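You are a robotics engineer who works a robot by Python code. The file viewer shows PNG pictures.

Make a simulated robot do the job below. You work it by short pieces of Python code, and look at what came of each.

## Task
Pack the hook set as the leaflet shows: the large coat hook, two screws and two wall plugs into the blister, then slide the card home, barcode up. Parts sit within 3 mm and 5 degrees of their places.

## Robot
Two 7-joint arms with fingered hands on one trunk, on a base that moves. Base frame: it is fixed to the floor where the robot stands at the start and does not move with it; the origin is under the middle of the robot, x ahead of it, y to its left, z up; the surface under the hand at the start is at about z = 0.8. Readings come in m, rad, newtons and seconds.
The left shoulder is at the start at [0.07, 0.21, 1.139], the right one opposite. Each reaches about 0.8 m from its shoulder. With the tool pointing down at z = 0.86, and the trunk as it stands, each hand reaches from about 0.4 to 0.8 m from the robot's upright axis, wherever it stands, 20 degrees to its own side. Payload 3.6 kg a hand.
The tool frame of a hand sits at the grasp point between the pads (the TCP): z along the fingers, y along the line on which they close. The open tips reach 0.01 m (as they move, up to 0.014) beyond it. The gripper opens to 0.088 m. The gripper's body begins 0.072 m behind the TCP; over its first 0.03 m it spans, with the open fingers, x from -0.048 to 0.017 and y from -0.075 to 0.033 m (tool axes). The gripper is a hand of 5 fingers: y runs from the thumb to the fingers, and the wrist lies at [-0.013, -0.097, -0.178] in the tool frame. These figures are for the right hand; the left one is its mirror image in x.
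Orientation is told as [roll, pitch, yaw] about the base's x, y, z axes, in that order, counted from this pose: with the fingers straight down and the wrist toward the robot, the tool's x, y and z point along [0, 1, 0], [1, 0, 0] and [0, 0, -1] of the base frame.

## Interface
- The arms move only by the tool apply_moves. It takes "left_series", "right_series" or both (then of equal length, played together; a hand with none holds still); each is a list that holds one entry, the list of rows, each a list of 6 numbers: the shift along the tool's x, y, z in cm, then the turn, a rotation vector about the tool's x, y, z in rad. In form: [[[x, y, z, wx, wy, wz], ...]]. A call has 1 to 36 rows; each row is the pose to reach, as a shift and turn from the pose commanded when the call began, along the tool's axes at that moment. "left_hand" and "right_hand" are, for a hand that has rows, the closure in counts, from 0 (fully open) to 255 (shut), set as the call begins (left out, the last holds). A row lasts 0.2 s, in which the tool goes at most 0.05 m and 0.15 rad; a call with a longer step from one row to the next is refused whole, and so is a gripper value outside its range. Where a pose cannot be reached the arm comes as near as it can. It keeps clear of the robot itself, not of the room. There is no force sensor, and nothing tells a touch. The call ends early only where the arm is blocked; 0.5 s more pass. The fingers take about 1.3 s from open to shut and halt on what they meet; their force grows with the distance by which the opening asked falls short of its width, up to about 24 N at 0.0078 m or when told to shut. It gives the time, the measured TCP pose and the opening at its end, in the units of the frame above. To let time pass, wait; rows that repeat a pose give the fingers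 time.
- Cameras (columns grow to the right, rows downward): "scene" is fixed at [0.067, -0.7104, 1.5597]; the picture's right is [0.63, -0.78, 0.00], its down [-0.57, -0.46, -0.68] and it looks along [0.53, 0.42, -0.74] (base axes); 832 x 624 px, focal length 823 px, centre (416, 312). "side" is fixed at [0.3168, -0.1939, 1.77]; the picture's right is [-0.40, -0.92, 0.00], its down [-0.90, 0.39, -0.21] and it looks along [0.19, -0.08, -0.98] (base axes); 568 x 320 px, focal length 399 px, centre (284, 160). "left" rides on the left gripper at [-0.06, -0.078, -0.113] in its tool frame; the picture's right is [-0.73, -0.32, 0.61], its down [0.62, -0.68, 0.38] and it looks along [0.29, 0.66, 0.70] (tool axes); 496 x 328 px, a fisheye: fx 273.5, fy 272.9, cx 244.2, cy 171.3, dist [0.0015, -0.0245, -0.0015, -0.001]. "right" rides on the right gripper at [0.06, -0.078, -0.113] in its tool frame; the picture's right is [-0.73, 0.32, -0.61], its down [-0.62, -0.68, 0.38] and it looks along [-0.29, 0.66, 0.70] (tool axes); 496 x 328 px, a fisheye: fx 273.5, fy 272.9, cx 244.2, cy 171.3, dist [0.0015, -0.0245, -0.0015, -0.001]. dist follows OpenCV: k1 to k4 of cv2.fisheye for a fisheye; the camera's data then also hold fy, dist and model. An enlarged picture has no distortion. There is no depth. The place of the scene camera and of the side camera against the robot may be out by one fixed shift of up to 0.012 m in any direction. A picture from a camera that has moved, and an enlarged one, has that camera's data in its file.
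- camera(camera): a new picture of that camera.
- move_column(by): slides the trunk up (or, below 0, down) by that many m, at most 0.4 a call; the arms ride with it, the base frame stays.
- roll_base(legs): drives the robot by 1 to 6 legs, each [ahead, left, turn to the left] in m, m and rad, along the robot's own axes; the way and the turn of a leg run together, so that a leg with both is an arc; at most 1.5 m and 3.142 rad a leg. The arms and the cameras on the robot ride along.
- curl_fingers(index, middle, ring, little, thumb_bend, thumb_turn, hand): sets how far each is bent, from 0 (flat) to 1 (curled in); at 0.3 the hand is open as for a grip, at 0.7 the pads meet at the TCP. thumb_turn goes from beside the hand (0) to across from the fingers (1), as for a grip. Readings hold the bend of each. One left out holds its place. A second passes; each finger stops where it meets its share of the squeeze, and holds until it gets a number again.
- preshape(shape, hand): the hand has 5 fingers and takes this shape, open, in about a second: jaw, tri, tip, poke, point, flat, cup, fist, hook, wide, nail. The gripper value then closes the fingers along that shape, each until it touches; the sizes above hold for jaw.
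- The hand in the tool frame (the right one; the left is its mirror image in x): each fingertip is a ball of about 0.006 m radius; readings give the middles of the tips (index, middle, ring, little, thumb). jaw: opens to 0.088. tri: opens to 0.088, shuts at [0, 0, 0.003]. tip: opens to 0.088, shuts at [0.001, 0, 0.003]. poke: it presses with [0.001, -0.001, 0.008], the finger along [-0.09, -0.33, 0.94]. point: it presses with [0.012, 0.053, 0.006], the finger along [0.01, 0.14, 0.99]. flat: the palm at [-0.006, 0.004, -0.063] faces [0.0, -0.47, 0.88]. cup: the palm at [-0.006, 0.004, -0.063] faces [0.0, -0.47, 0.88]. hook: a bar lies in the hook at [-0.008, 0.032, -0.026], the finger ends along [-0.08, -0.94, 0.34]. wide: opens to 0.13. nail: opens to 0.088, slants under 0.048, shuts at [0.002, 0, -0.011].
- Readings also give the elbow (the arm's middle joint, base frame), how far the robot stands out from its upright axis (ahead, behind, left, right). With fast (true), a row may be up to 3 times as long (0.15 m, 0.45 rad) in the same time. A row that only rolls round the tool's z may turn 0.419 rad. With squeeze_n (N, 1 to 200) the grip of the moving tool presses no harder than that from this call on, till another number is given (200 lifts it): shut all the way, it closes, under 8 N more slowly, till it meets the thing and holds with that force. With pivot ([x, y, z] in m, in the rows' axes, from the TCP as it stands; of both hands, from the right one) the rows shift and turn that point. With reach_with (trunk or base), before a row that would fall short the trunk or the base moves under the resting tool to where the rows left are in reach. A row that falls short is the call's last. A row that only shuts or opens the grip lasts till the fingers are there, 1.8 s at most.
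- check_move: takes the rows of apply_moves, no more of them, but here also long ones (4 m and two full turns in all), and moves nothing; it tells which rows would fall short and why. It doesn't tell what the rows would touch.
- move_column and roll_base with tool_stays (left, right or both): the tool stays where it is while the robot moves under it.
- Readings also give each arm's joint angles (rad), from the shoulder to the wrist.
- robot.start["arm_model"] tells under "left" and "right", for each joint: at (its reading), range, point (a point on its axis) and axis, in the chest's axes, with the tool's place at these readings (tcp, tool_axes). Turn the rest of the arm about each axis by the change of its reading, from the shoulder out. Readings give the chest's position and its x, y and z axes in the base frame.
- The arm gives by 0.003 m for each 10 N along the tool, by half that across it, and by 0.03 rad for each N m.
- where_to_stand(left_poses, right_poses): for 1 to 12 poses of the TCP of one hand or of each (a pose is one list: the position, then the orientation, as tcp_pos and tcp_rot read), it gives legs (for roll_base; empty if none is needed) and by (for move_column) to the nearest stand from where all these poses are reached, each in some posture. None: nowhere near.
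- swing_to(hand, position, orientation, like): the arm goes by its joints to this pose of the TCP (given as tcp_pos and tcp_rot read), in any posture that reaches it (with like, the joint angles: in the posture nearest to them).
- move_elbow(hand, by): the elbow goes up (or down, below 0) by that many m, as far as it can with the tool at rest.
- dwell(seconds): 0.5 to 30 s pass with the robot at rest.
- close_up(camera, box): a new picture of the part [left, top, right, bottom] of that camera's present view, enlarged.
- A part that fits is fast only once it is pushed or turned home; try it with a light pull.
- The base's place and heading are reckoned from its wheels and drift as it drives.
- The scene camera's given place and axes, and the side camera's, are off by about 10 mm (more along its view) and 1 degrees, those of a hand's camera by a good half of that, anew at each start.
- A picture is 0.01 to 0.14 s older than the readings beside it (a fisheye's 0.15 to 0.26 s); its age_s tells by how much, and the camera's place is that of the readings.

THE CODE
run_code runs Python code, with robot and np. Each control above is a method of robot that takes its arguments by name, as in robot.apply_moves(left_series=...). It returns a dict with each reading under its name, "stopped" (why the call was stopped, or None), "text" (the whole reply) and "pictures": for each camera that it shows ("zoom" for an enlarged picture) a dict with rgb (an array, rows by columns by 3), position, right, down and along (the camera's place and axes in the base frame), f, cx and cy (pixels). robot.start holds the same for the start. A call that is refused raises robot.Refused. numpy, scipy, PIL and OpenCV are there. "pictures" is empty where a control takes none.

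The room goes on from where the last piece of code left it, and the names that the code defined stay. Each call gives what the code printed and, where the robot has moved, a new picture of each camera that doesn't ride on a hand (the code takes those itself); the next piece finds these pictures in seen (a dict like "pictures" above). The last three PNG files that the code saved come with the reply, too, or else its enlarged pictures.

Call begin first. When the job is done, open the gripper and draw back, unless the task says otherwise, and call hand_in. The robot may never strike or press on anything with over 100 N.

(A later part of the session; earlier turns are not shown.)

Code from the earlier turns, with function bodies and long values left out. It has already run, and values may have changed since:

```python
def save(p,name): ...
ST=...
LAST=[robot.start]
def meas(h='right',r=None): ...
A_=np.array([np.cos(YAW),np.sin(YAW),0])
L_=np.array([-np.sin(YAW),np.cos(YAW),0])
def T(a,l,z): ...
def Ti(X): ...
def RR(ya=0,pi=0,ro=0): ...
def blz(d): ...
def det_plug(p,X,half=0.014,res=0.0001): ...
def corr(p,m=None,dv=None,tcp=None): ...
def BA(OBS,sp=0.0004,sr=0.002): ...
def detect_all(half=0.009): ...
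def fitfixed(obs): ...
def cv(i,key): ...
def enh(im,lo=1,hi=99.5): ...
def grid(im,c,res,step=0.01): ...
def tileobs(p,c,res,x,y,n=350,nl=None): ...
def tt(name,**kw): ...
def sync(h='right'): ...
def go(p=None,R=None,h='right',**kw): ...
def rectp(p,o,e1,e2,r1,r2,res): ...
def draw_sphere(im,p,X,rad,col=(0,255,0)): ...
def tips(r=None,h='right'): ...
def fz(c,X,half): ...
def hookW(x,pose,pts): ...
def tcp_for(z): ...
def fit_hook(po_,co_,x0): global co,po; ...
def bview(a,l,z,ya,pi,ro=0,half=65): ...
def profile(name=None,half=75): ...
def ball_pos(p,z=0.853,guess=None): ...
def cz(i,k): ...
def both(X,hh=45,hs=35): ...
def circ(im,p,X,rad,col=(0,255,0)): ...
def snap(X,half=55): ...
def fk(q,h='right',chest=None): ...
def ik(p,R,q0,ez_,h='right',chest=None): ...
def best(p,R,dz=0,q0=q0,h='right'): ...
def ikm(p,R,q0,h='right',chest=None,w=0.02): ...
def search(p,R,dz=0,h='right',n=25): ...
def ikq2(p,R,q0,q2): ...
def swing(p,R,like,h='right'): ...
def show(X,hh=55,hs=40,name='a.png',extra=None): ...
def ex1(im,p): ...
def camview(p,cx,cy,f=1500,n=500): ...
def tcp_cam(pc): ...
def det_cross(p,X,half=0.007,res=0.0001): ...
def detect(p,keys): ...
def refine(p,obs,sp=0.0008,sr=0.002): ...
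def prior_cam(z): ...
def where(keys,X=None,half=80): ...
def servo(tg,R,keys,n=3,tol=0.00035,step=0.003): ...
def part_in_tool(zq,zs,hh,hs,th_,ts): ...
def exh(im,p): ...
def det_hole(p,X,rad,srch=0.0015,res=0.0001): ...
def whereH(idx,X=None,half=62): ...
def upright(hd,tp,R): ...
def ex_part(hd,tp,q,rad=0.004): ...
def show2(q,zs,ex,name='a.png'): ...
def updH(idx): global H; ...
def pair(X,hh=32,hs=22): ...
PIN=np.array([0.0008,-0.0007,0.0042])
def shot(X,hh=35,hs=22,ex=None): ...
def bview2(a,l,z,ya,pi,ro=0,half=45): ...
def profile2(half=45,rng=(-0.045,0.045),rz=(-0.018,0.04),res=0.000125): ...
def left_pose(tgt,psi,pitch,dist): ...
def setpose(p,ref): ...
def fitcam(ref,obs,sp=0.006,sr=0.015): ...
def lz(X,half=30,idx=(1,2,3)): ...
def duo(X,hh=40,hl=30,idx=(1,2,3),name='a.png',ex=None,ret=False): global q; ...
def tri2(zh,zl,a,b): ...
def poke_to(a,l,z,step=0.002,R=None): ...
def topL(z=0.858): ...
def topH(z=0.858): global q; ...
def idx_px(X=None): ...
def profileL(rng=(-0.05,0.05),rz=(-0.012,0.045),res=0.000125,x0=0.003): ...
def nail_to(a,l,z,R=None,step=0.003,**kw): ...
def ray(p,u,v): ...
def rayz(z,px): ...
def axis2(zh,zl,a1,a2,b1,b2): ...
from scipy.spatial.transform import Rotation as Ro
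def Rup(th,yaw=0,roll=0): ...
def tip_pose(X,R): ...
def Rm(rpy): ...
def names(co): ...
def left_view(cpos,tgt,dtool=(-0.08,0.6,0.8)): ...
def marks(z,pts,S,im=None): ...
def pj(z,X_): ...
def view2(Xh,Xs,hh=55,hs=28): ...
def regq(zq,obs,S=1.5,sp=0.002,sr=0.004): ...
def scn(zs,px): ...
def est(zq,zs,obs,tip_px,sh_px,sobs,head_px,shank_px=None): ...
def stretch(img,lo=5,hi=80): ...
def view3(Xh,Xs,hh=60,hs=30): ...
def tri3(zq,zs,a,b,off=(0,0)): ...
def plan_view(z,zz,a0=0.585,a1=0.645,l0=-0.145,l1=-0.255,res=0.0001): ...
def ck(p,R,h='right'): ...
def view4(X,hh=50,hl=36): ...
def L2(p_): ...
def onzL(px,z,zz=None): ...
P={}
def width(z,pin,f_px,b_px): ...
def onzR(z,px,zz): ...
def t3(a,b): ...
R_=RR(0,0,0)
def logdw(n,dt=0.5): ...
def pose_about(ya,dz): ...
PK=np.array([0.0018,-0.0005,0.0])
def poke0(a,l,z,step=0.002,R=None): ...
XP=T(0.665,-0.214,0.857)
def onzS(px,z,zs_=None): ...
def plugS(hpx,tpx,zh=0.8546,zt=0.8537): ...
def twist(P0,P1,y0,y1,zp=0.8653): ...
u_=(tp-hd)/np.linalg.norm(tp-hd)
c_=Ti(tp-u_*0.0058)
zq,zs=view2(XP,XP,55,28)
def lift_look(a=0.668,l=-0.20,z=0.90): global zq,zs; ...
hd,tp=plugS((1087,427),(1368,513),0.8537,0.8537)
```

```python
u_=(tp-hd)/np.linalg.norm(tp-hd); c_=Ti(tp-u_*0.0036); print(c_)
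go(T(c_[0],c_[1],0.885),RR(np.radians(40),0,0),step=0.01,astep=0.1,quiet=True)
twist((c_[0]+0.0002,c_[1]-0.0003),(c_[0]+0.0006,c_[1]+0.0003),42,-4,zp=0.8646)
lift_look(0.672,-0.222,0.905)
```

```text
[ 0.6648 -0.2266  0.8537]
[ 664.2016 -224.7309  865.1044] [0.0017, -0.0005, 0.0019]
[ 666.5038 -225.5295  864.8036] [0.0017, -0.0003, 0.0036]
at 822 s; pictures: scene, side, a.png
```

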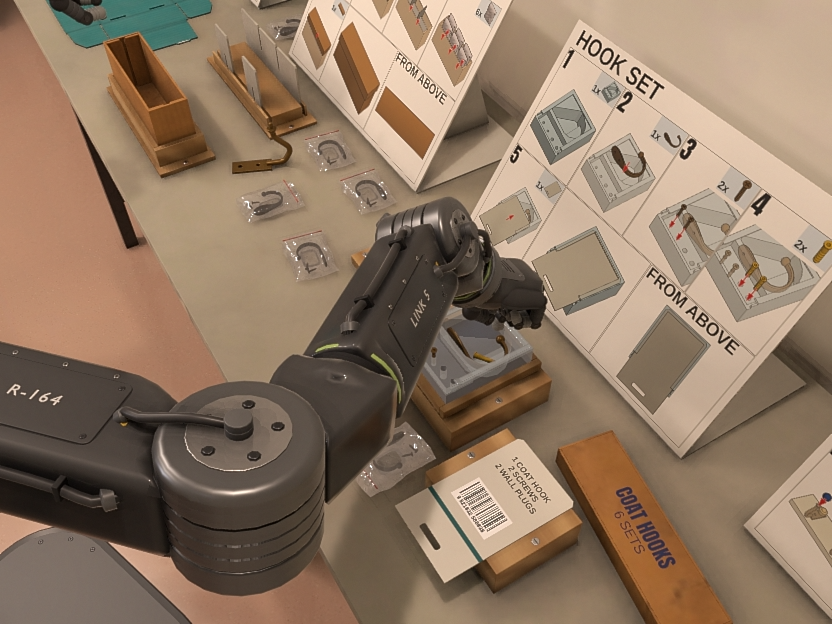

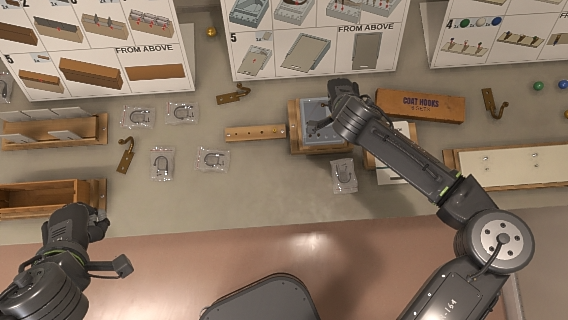

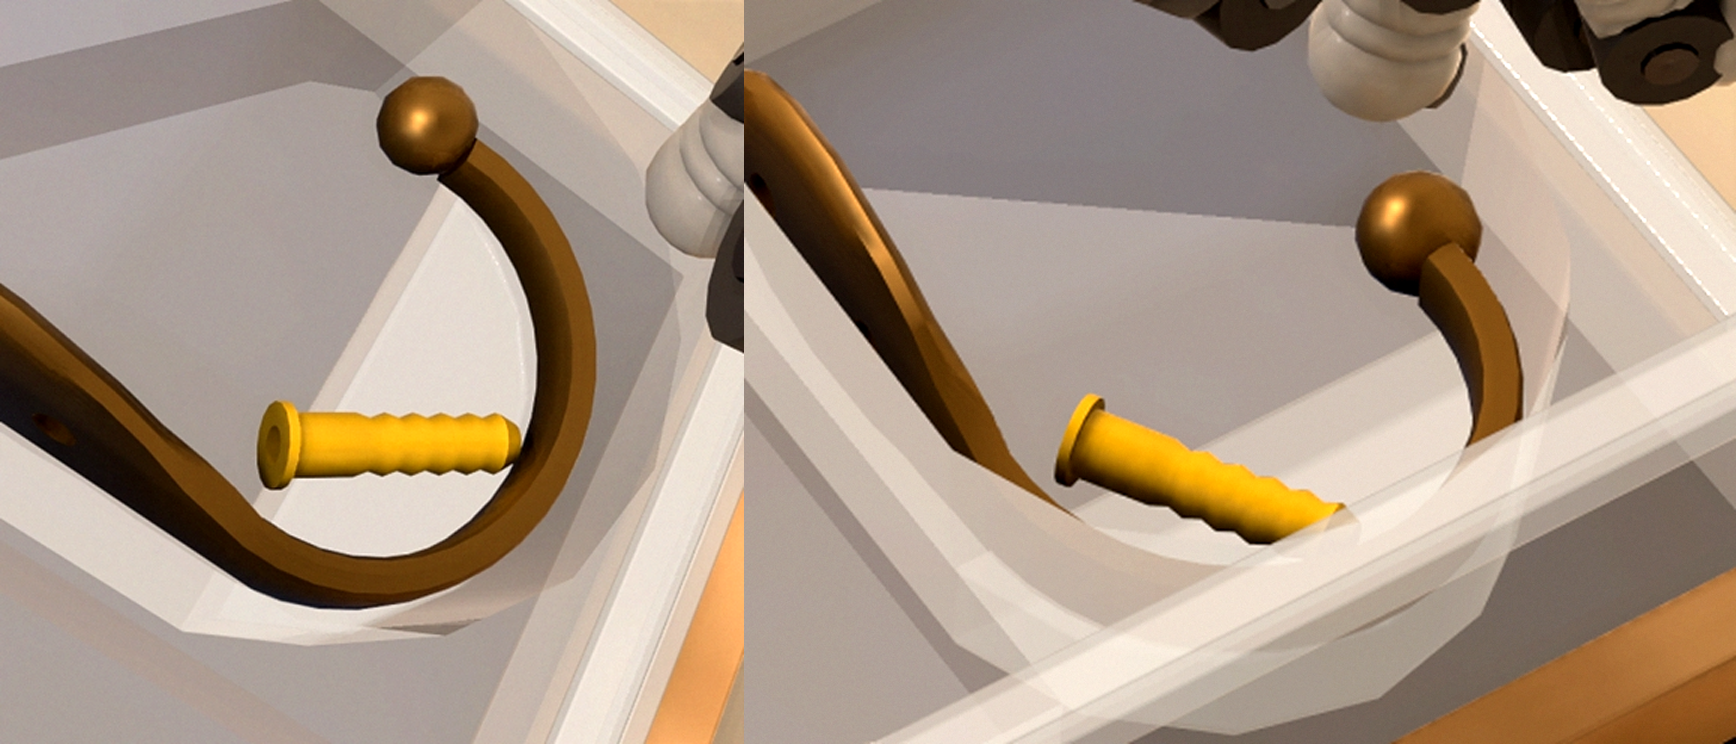

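```python
hd,tp=plugS((1074,439),(1349,533),0.8537,0.8537)
poke0(0.6470,-0.2170,0.885,0.01); poke0(0.6470,-0.2170,0.870,0.004)
poke0(0.6470,-0.2170,0.8658,0.0012); print(Ti(meas('right')[0]+meas('right')[1]@PK)*1e3,LAST[0]['right_fingertips'][0])
poke0(0.6500,-0.2170,0.8650,0.0008); print(Ti(meas('right')[0]+meas('right')[1]@PK)*1e3,LAST[0]['right_fingertips'][0])
zq,zs=view2(XP,XP,55,28)
```

```text
head [ 650.6382 -210.3713  853.7   ] tip [ 664.4756 -230.3458  853.7   ] len 24.3 az -55.3
[ 646.7856 -217.4076  865.0092] [0.0017, -0.0003, 0.0036]
[ 649.281  -217.2547  864.8128] [0.0017, -0.0003, 0.0036]
at 827 s; pictures: scene, side, a.png
```

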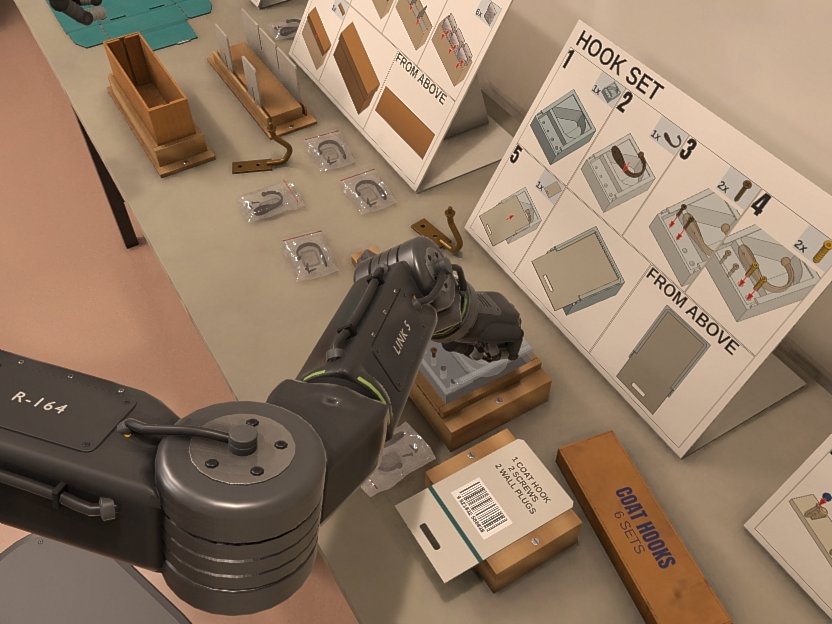

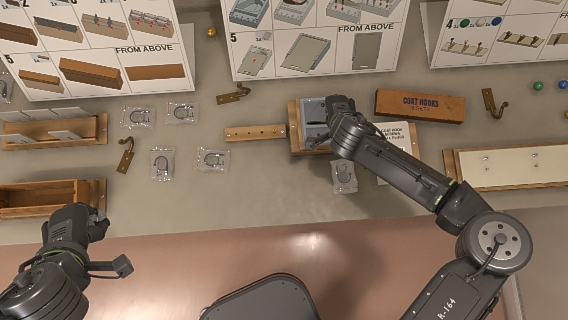

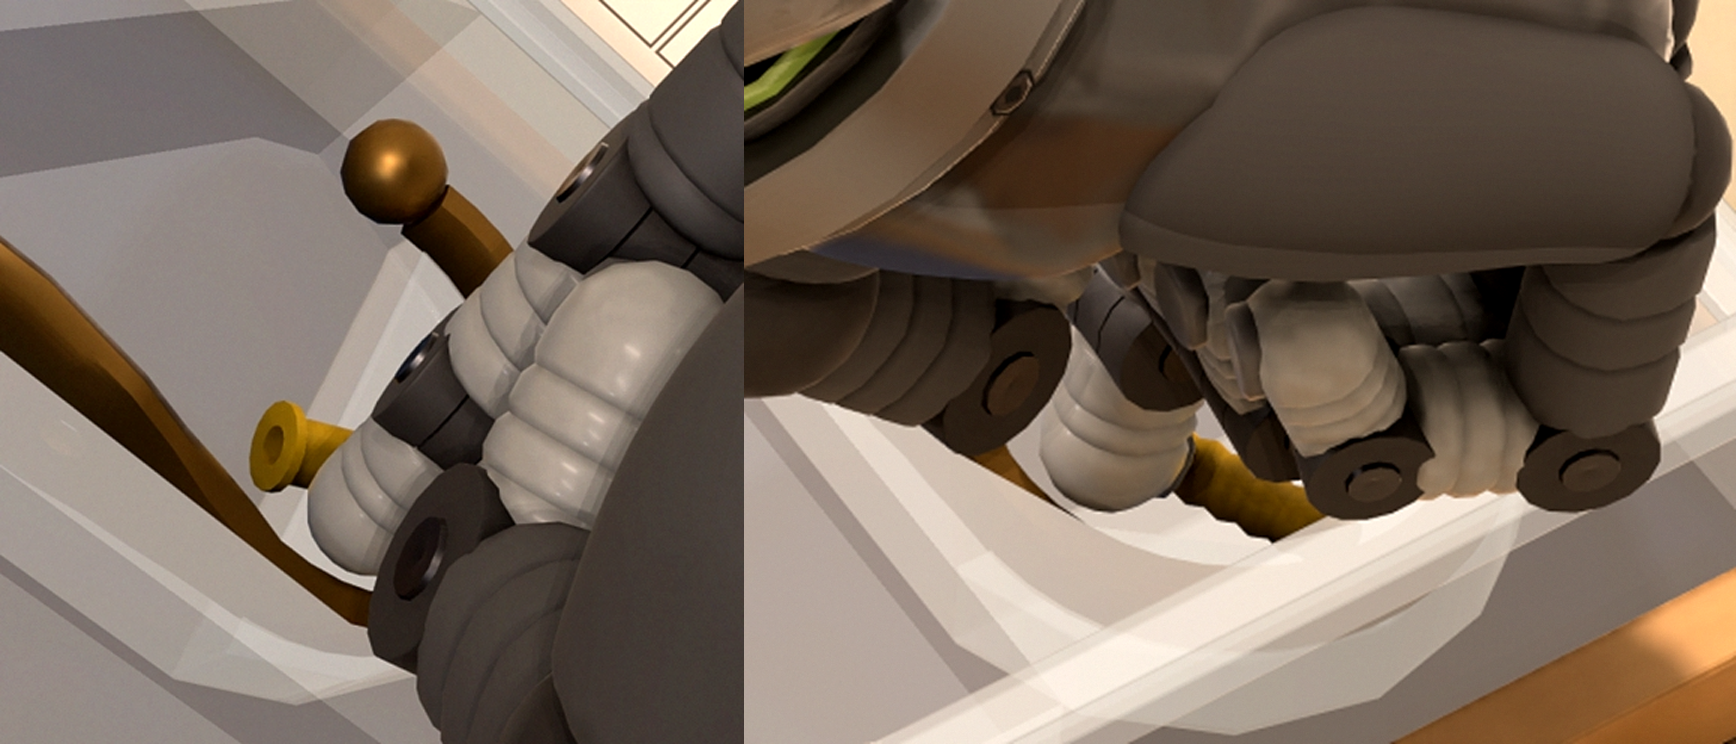

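```python
print(Ti(onzR(zq,(273,445),0.8537))*1e3,Ti(onzR(zq,(394,171),0.854))*1e3)
poke0(0.6510,-0.2168,0.8638,0.0008)
poke0(0.6545,-0.2168,0.8636,0.0007); print(Ti(meas('right')[0]+meas('right')[1]@PK)*1e3,LAST[0]['right_fingertips'][0])
zq,zs=view2(XP,XP,55,28)
```

```text
[ 653.4578 -209.4889  853.7   ] [ 687.8828 -207.6097  854.    ]
[ 654.0613 -216.0681  863.8092] [0.0017, -0.0003, 0.0036]
at 830 s; pictures: scene, side, a.png
```

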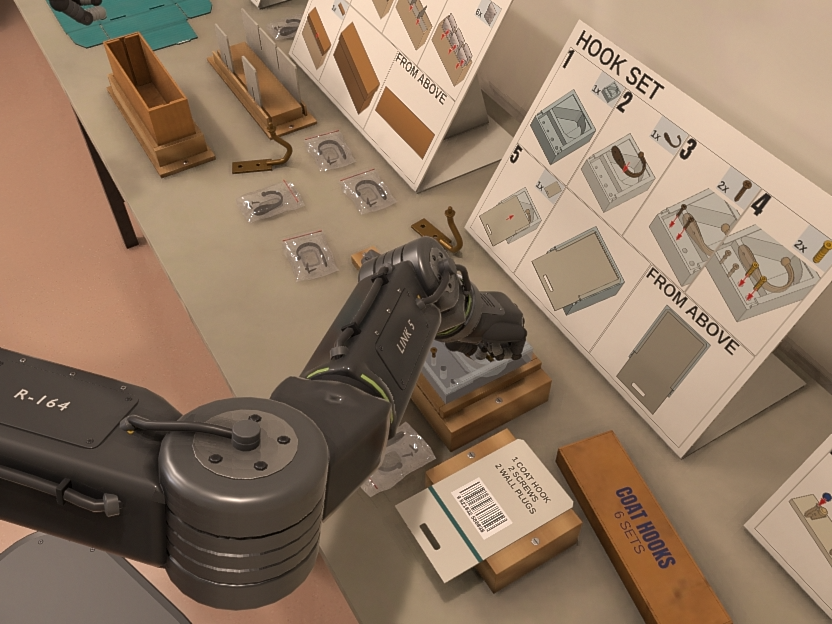

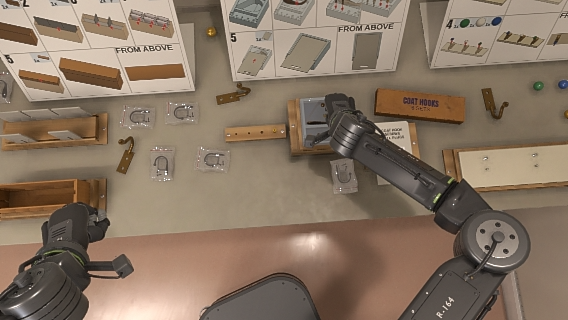

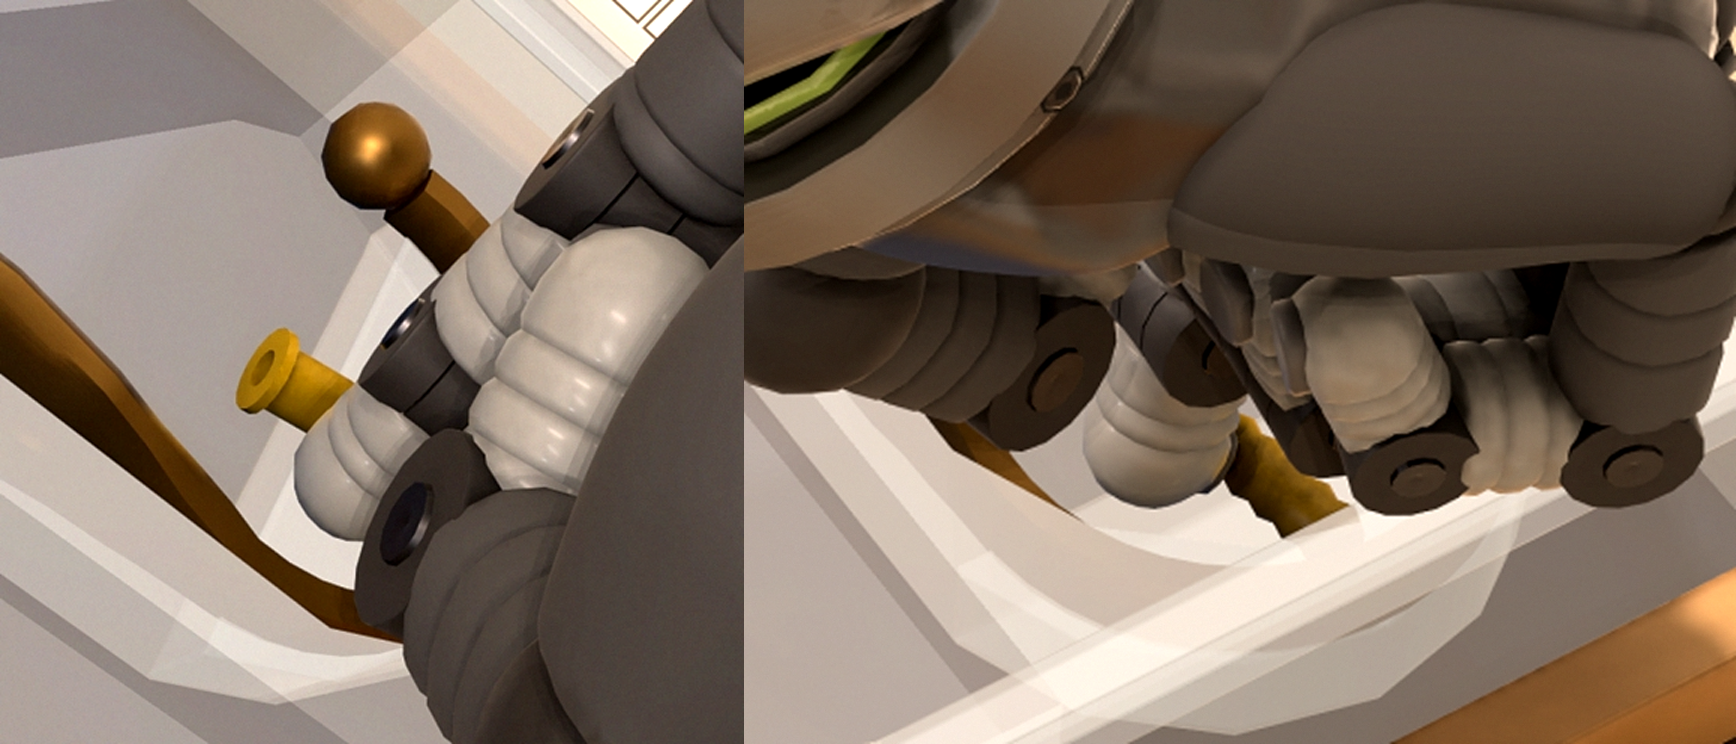

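```python
print(Ti(onzR(zq,(264,370),0.8537))*1e3,Ti(onzR(zq,(376,156),0.854))*1e3)
poke0(0.6570,-0.2178,0.8636,0.0006)
poke0(0.6545,-0.2178,0.8650,0.001)
lift_look(0.672,-0.222,0.905)
```

```text
[ 659.3301 -205.9081  853.7   ] [ 686.9424 -205.8422  854.    ]
at 835 s; pictures: scene, side, a.png
```

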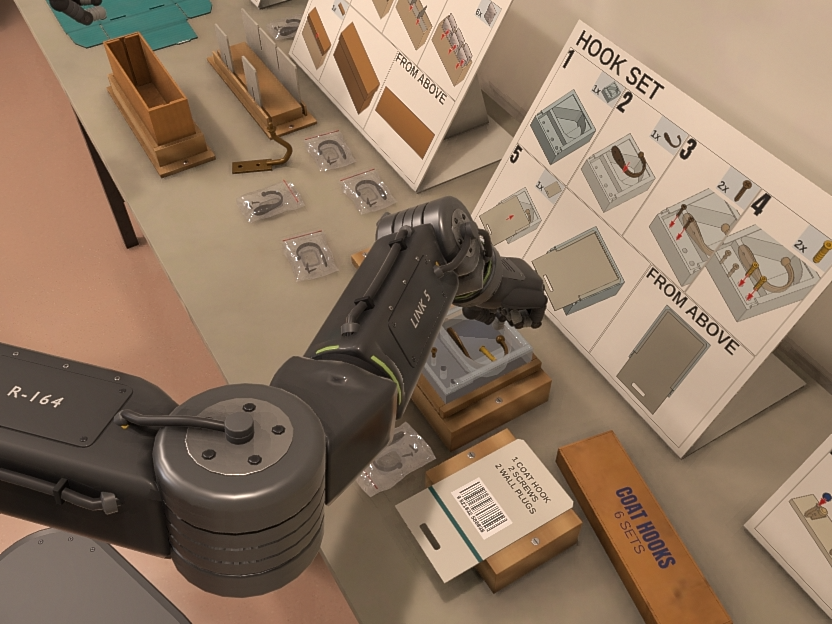

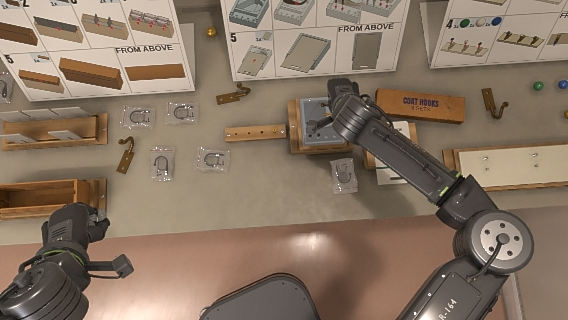

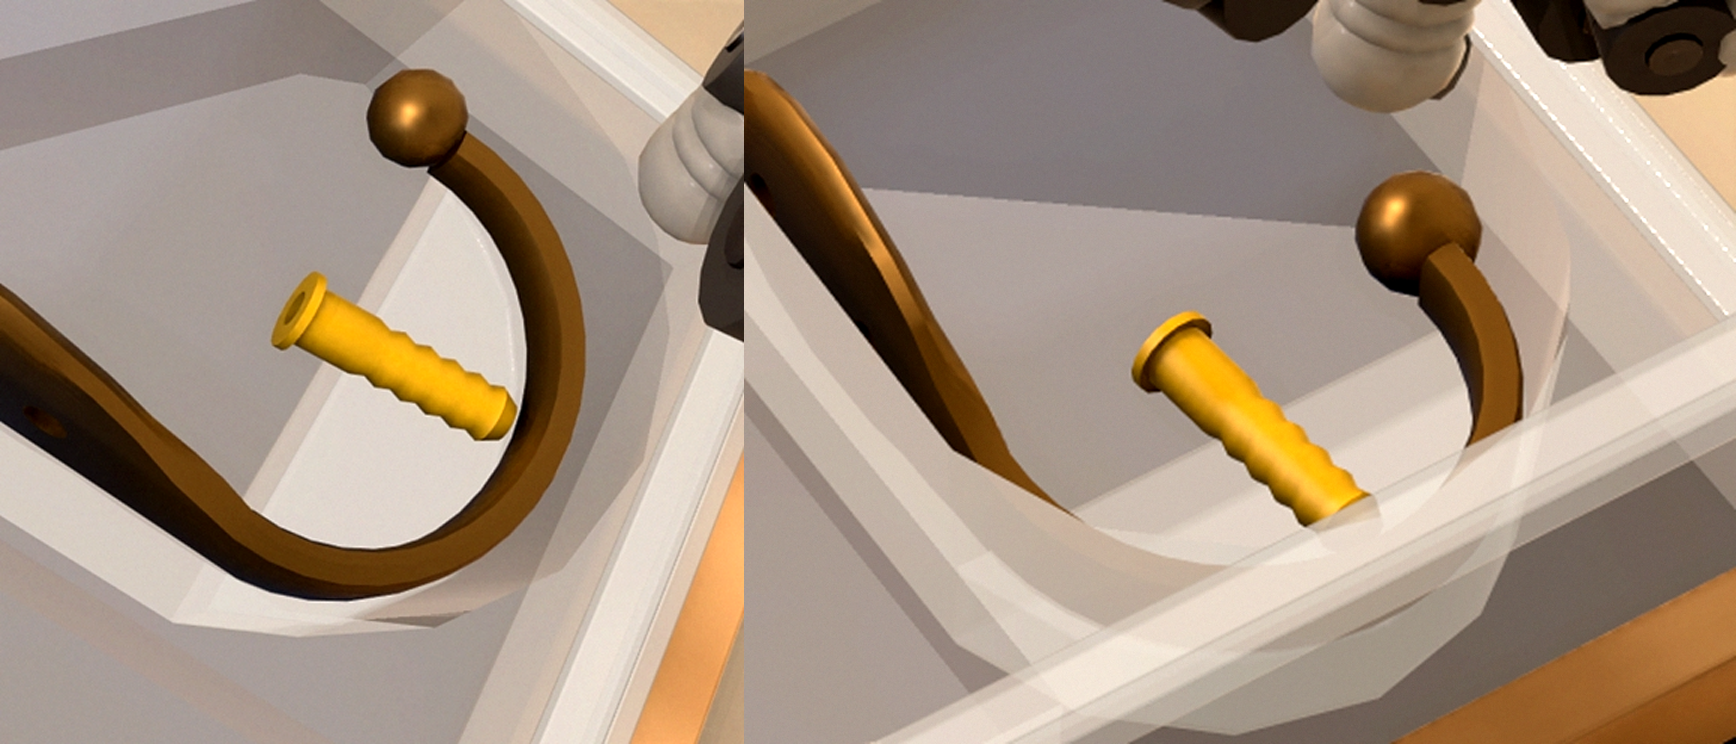

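```python
hd,tp=plugS((1169,348),(1354,527),0.8537,0.8537)
print(tri3(zq,zs,(296,310),(1169,348)), Ti(tri3(zq,zs,(296,310),(1169,348))[0]))
u_=(tp-hd)/np.linalg.norm(tp-hd); az=np.degrees(np.arctan2(u_@L_,u_@A_))
go(T(0.668,-0.21,0.935),R_,step=0.015)
r=robot.preshape(shape='tip',hand='right'); LAST[0]=r
Rg=RR(np.radians(az+90),0,0)@Ro.from_rotvec([0,-np.radians(15),0]).as_matrix()
G=hd+u_*0.0036; print(Ti(G),Rg[:,2]@L_)
r=robot.apply_moves(right_series=[[[0,0,0,0,0,0]]*3],right_hand=224,squeeze_n=1); LAST[0]=r
go(G+np.array([0,0,0.028])-Rg@PIN,Rg,step=0.012,astep=0.08)
print(LAST[0]['right_finger_gap'],LAST[0]['right_fingertips'],LAST[0]['right_joint angles'])
pm,Rn=meas('right')
zq,zs=view2(G+[0,0,0.022],G+[0,0,0.022],62,34)
def Rhs(th,yaw=0): return RR(np.radians(-90)+yaw,0,0)@Ro.from_rotvec([0,th,0]).as_matrix()
Rt=Rhs(np.radians(72)); print(np.round([Rt[:,0]@A_,Rt[2,0],Rt[:,2]@A_,Rt[:,1]@L_],2))
qq=np.array(LAST[0]['right_joint angles'])
from scipy.spatial.transform import Slerp
for yaw in [0,-0.2]:
    Rt=Rhs(np.radians(72),yaw); sl=Slerp([0,1],Ro.from_matrix([Rg,Rt])); q2=qq.copy(); w=9
    for t_ in np.linspace(0,1,14):
        o_=ikm(T(0.60,-0.209,0.93-0.05*t_),sl(t_).as_matrix(),q2); q2=np.array(o_[0]); w=min(w,o_[2])
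    print(yaw,np.round(q2,2),o_[1],w,o_[3],ck(T(0.60,-0.209,0.89),Rt))
```

```text
head [ 662.8065 -206.473   853.7   ] tip [ 665.1843 -230.0471  853.7   ] len 23.7 az -84.2
(array([ 0.5557, -0.4174,  0.8511]), [0.04, 0.04]) [ 0.6641 -0.2048  0.8511]
at [ 0.5566 -0.4235  0.9349] rpy [ 0.004  0.001 -0.352] err mm [-1.0171  0.0412 -0.1   ] gap 0.0 t 836.4
[ 0.6632 -0.2101  0.8537] -0.257512386480866
at [ 0.5527 -0.4223  0.8848] rpy [-0.263  0.    -0.245] err mm [-1.1063 -0.477  -1.1639] gap 0.0125 t 841.3
0.0125 [[0.001, 0.0114, 0.0032], [-0.007, -0.0031, -0.0401], [-0.0201, -0.0062, -0.0456], [-0.0293, -0.0073, -0.0522], [0.0011, -0.0119, 0.0023]] [1.548, 1.187, -1.836, 1.724, 0.801, -1.068, 0.988]
[ 0.31  0.95  0.95 -1.  ]
0 [-0.05 -0.02  0.14  1.98 -1.04 -1.04  2.34] 1.4130123761945167e-05 0.018143140102055755 [ 0.0841 -0.2079  0.8479] ok
-0.2 [ 0.06 -0.14  0.16  1.87 -1.27 -1.15  2.44] 4.07651515310488e-05 2.220446049250313e-16 [ 0.1171 -0.1729  0.8536] ok
at 842 s; pictures: scene, side, a.png
```

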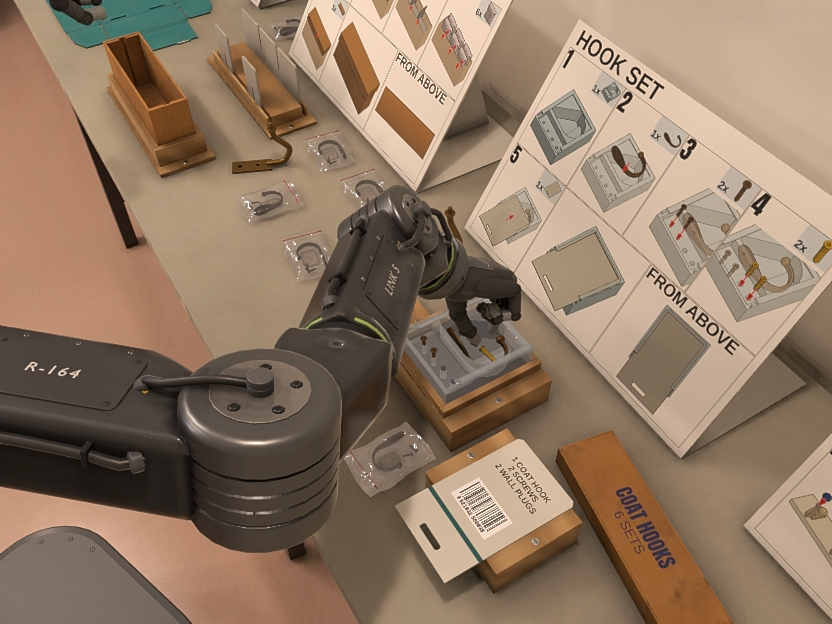

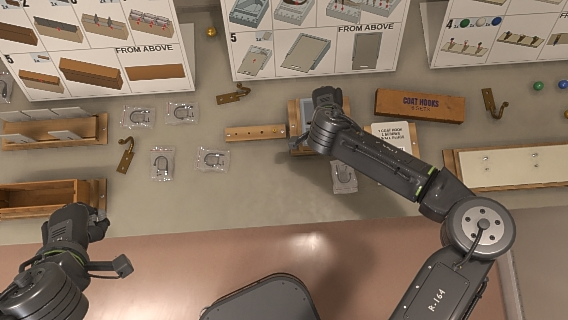

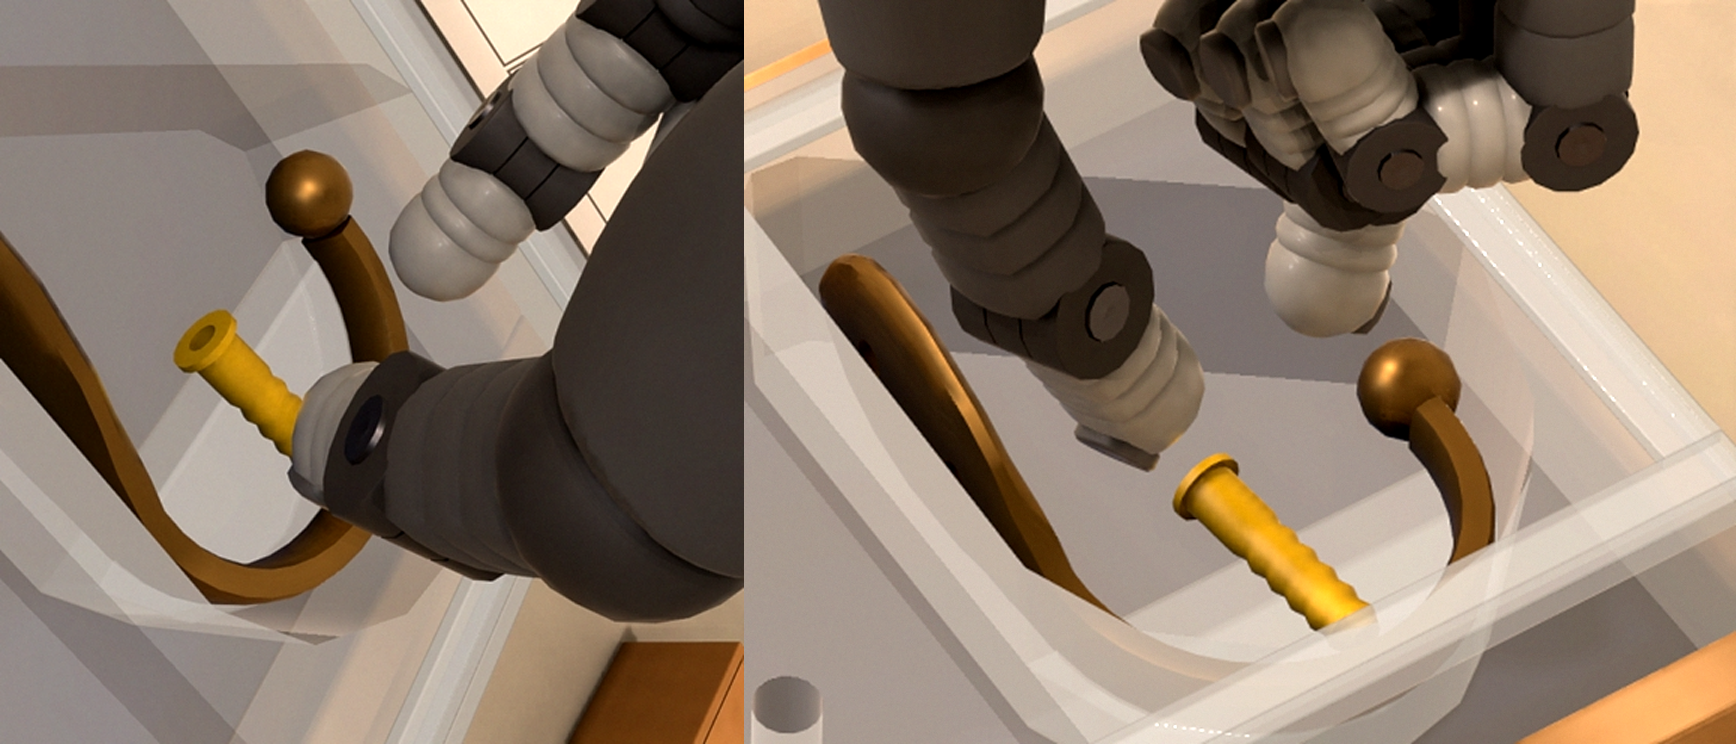

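```python
HB=onzS((1409,389),0.854); print(Ti(HB)*1e3, Ti(tri3(zq,zs,(309,193),(1409,389))[0])*1e3)
z1=regq(zq,[(HB,(309,193))],sr=0.001)
for nm_,a_,b_ in [('head',(204,340),(1203,484)),('iball',(441,250),(1323,279)),('tball',(350,425),(1140,385))]:
    X_,e=tri3(z1,zs,a_,b_); P[nm_]=X_; print(nm_,Ti(X_)*1e3,e,Rn.T@(X_-pm)*1e3)
print('PIN at',Ti(pm+Rn@PIN)*1e3)
def onplane(z,px,x0):
    o_,d_=rayz(z,px); return o_+d_*((pm+Rn[:,0]*x0-o_)@Rn[:,0])/(d_@Rn[:,0])
for nm_,px,x0 in [('tpin',(365,430),0.009),('ipin',(490,108),0.008)]:
    X_=onplane(z1,px,x0); print(nm_,Ti(X_)*1e3,Rn.T@(X_-pm)*1e3)
```

```text
[ 687.578  -207.3738  854.    ] [ 688.909  -206.0095  852.1438]
reg [-0.58 -2.    0.56] [-0.0001  0.     -0.0001] [0.1 0.1]
head [ 662.5027 -206.885   854.3508] [0.08, 0.08] [11.4279 -0.0875 28.4567]
iball [ 673.3438 -208.9405  881.357 ] [0.44, 0.44] [ 1.3868 10.4942  3.1922]
tball [ 650.6966 -210.2701  880.8569] [0.21, 0.21] [  2.4226 -12.1726   3.4313]
PIN at [ 662.2882 -210.8826  880.5364]
tpin [ 639.0353 -200.2672  896.8483] [  9.     -22.777  -14.9004]
ipin [ 680.5915 -198.8028  890.6977] [ 8.     18.7178 -8.2616]
at 842 s; pictures: none, as the robot has not moved
```

```python
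Rg2=Ro.from_rotvec(L_*np.radians(4)).as_matrix()@Rg
r=robot.apply_moves(right_series=[[[0,0,0,0,0,0]]*5],right_hand=231,squeeze_n=1); LAST[0]=r
print(r['right_finger_gap'],r['right_fingertips'][0],r['right_fingertips'][4])
G=T(0.6637,-0.2104,0.8546)
go(G+np.array([0,0,0.018])-Rg2@PIN,Rg2,step=0.004,astep=0.03)
go(G+np.array([0,0,0.008])-Rg2@PIN,Rg2,step=0.0025)
pm,Rn=meas('right'); print(Ti(pm+Rn@PIN)*1e3,LAST[0]['right_fingertips'][0],LAST[0]['right_fingertips'][4])
zq,zs=view2(G+[0,0,0.006],G+[0,0,0.006],55,28)
```

```text
0.0101 [0.0014, 0.0106, 0.0029] [-0.0006, -0.0104, 0.0017]
at [ 0.5541 -0.4227  0.8762] rpy [-0.256  0.065 -0.242] err mm [-0.3688 -0.2721 -0.6072] gap 0.0101 t 844.4
at [ 0.5545 -0.4224  0.8666] rpy [-0.256  0.065 -0.242] err mm [ 0.0312  0.0279 -0.2072] gap 0.0101 t 845.7
[ 663.74   -210.3686  862.3888] [0.0014, 0.0106, 0.0029] [-0.0006, -0.0104, 0.0017]
at 846 s; pictures: scene, side, a.png
```

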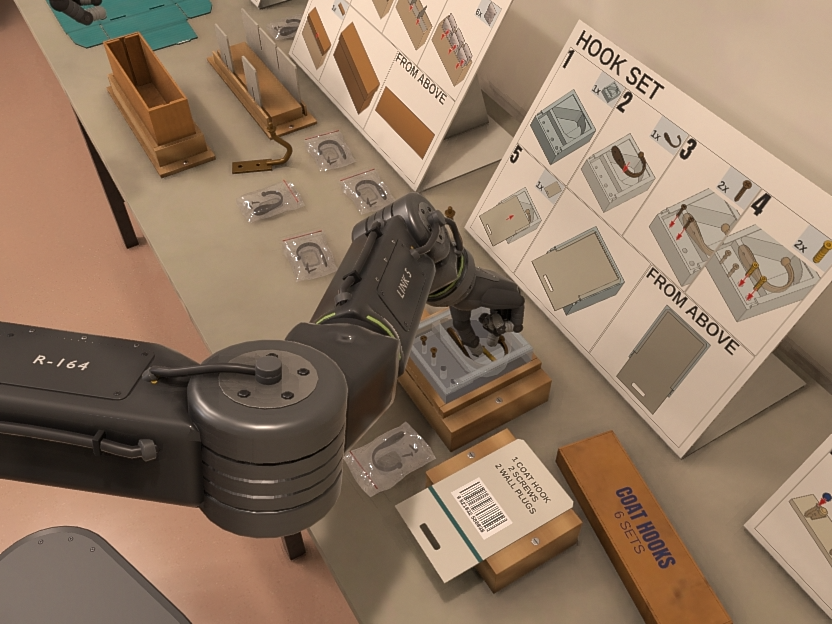

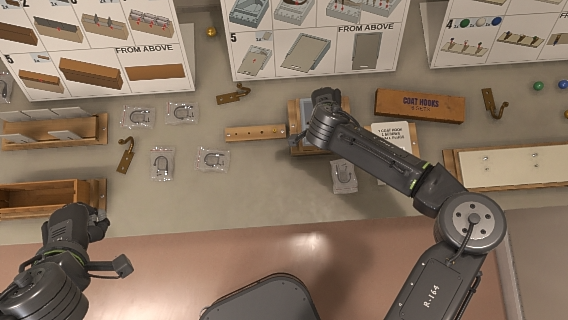

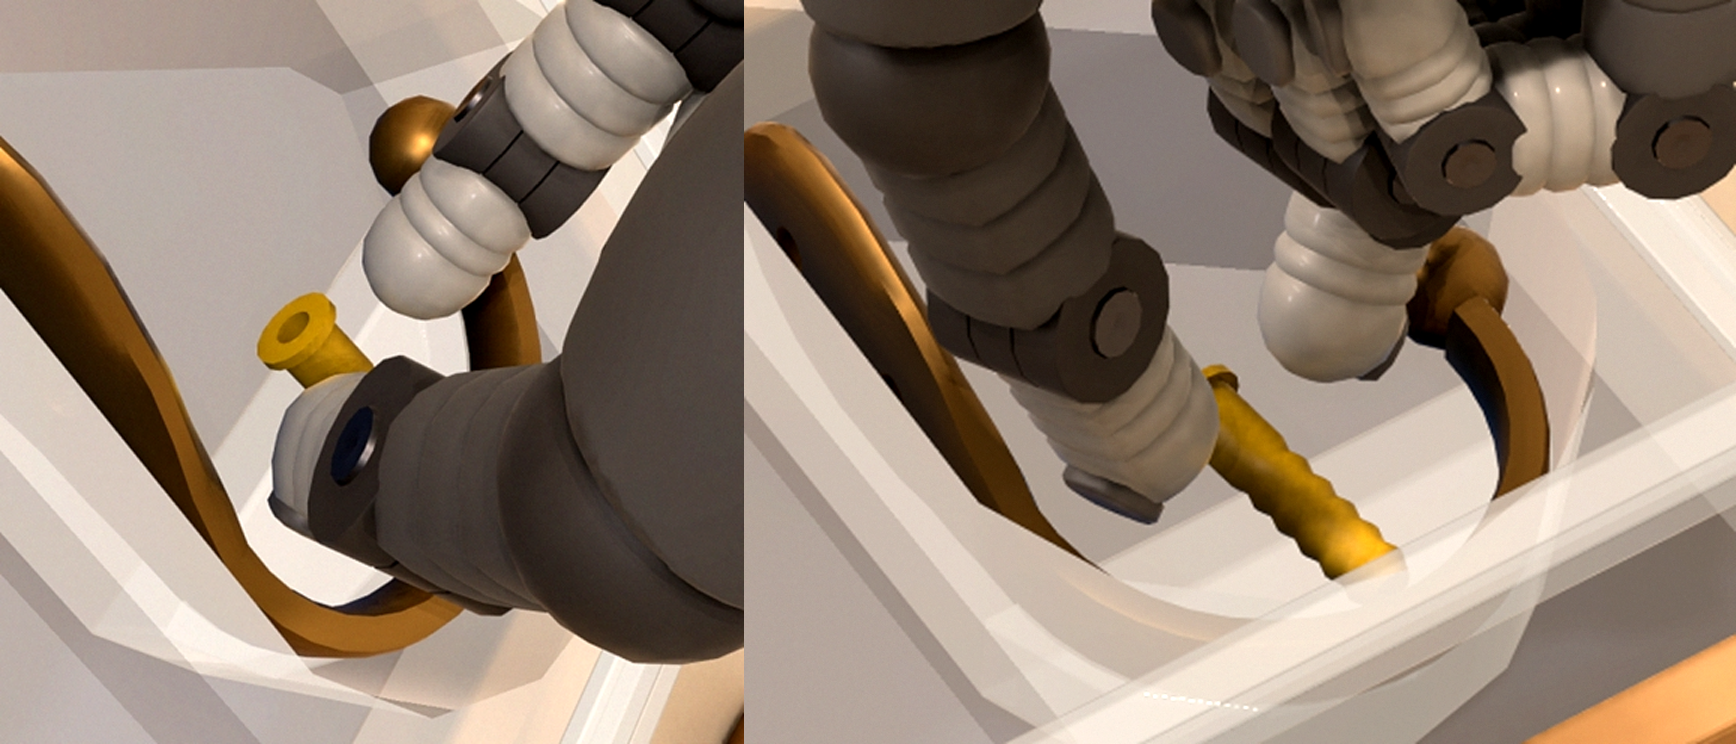

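```python
z1=regq(zq,[(P['head'],(294,329))],sr=0.001)
for nm_,a_,b_ in [('iball',(425,256),(1329,312)),('tball',(335,445),(1143,432))]:
    X_,e=tri3(z1,zs,a_,b_); P[nm_]=X_; print(nm_,Ti(X_)*1e3,e,Rn.T@(X_-pm)*1e3)
Rg3=Ro.from_rotvec(L_*np.radians(4)).as_matrix()@RR(np.radians(-2),0,0)@Ro.from_rotvec([0,-np.radians(11),0]).as_matrix()
G=T(0.6634,-0.2094,0.8546)
go(G+np.array([0,0,0.008])-Rg3@PIN,Rg3,step=0.002,astep=0.03)
for dz in [0.004,0.0015]:
    go(G+np.array([0,0,dz])-Rg3@PIN,Rg3,step=0.0012,quiet=True)
    pm,Rn=meas('right'); print(Ti(pm+Rn@PIN)*1e3,LAST[0]['right_fingertips'][0],LAST[0]['right_fingertips'][4])
zq,zs=view2(G+[0,0,0.003],G+[0,0,0.003],55,28)
```

```text
reg [-0.46 -1.18  0.38] [-0.  0. -0.] [0.  0.1]
iball [ 673.5643 -209.4698  861.5765] [0.12, 0.12] [0.7306 9.1966 4.3937]
tball [ 653.3244 -211.9981  861.7337] [0.05, 0.05] [  0.6066 -11.1632   5.6332]
at [ 0.5533 -0.422   0.8671] rpy [-0.196  0.071 -0.378] err mm [-1.1262 -0.2342  0.2838] gap 0.0101 t 847.8
[ 662.3654 -209.2814  856.885 ] [0.0014, 0.0106, 0.0029] [-0.0006, -0.0104, 0.0017]
[ 662.561  -209.5319  856.285 ] [0.0014, 0.0106, 0.0029] [-0.0006, -0.0104, 0.0017]
at 850 s; pictures: scene, side, a.png
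```

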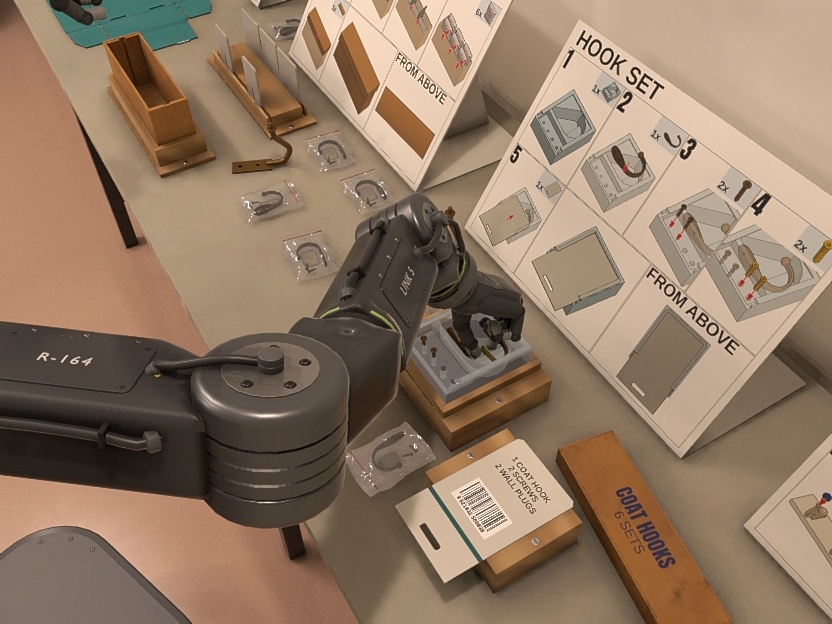

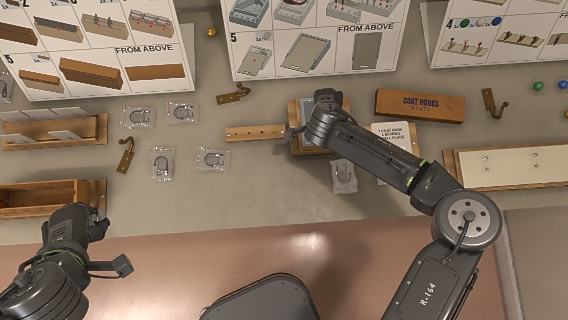

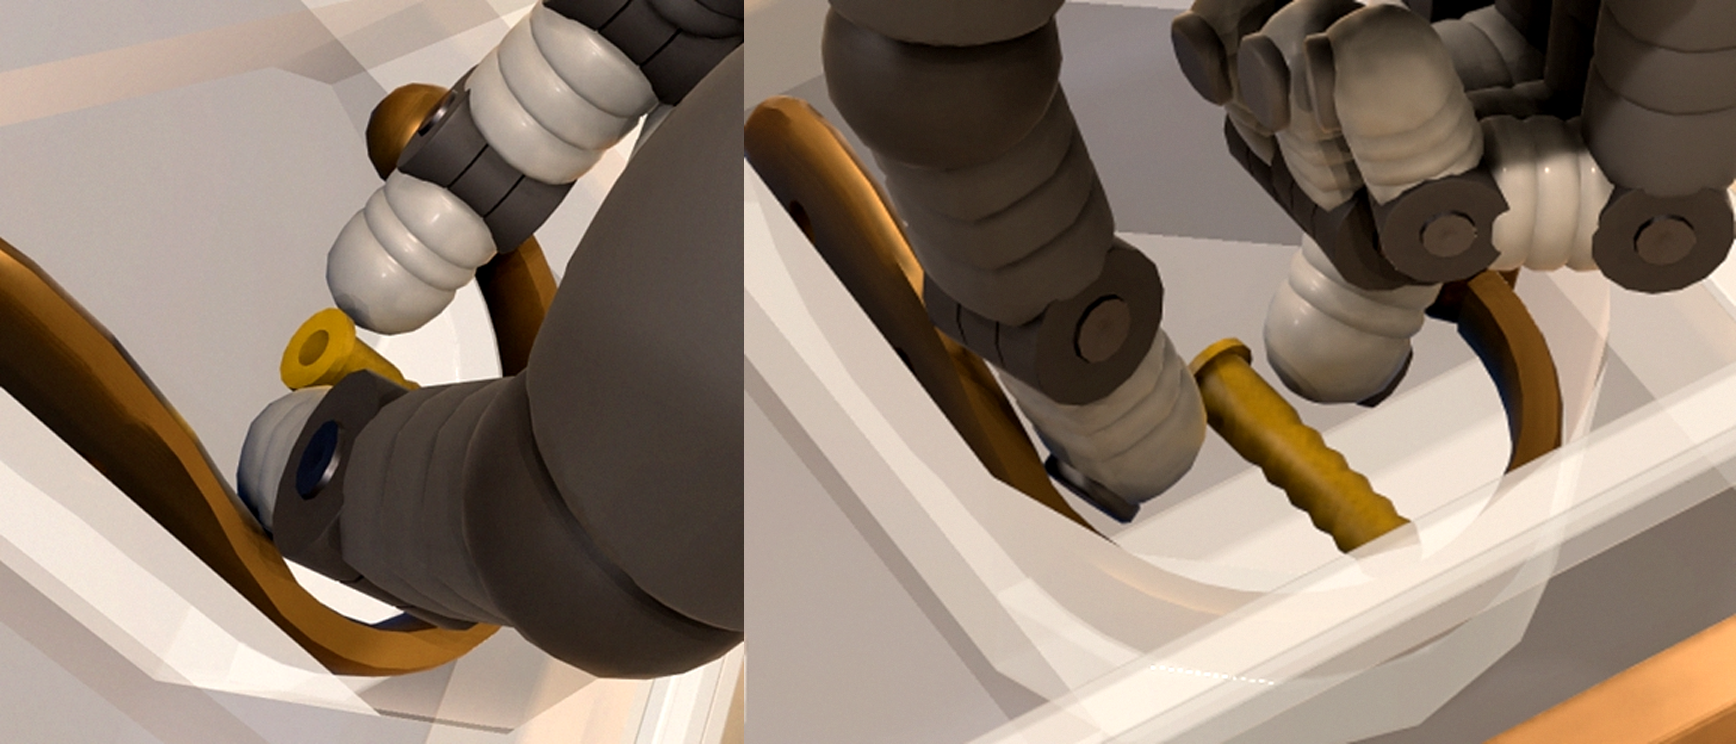

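```python
print(pj(zs,P['head'])*744/624+[744,0])
z1=regq(zq,[(P['head'],(313,348))],sr=0.001)
for nm_,a_,b_ in [('iball',(390,272),(1335,335)),('tball',(300,452),(1130,430))]:
    X_,e=tri3(z1,zs,a_,b_); P[nm_]=X_; print(nm_,Ti(X_)*1e3,e,Rn.T@(X_-pm)*1e3)
print(Ti(P['head'])*1e3)
```

```text
[1209.0246  374.4813]
reg [ 0.24 -1.04  0.84] [-0. -0. -0.] [0.1 0. ]
iball [ 673.0098 -209.8307  855.7707] [0.13, 0.13] [0.8007 9.7632 3.9669]
tball [ 653.1505 -209.1829  855.7919] [0.25, 0.25] [  1.0635 -10.0582   5.3303]
[ 662.5027 -206.885   854.3508]
at 850 s; pictures: none, as the robot has not moved
```

```python
go(G+np.array([0,0,-0.0008])+L_*0.0003-Rg3@PIN,Rg3,step=0.001,quiet=True)
pm,Rn=meas('right'); print(Ti(pm+Rn@PIN)*1e3,LAST[0]['right_fingertips'][0],LAST[0]['right_fingertips'][4])
zq,zs=view2(G+[0,0,0.003],G+[0,0,0.003],55,28)
from PIL import Image as _I
im0=np.array(_I.open('a.png'))
r=robot.apply_moves(right_series=[[[0,0,0,0,0,0]]*1],right_hand=241,squeeze_n=1); LAST[0]=r
print(r['clock'],r['right_finger_gap'],r['right_fingertips'][0],r['right_fingertips'][4])
logdw(4)
zq,zs=view2(G+[0,0,0.003],G+[0,0,0.003],55,28)
save(np.vstack([im0,np.array(_I.open('a.png'))]),'a.png')
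```

```text
[ 662.9198 -207.2778  854.385 ] [0.0001, 0.0106, 0.0044] [-0.0005, -0.0111, 0.0022]
852.8 0.0073 [0.0019, 0.0081, 0.0026] [-0.0002, -0.0094, 0.0032]
853.3 0.0073 [0.0012, 0.0092, 0.0027] [-0.0002, -0.0094, 0.0032]
853.9 0.0073 [0.0012, 0.0092, 0.0027] [-0.0002, -0.0094, 0.0032]
854.4 0.0073 [0.0012, 0.0092, 0.0027] [-0.0002, -0.0094, 0.0032]
854.9 0.0073 [0.0012, 0.0092, 0.0027] [-0.0002, -0.0094, 0.0032]
at 855 s; pictures: scene, side, a.png
```

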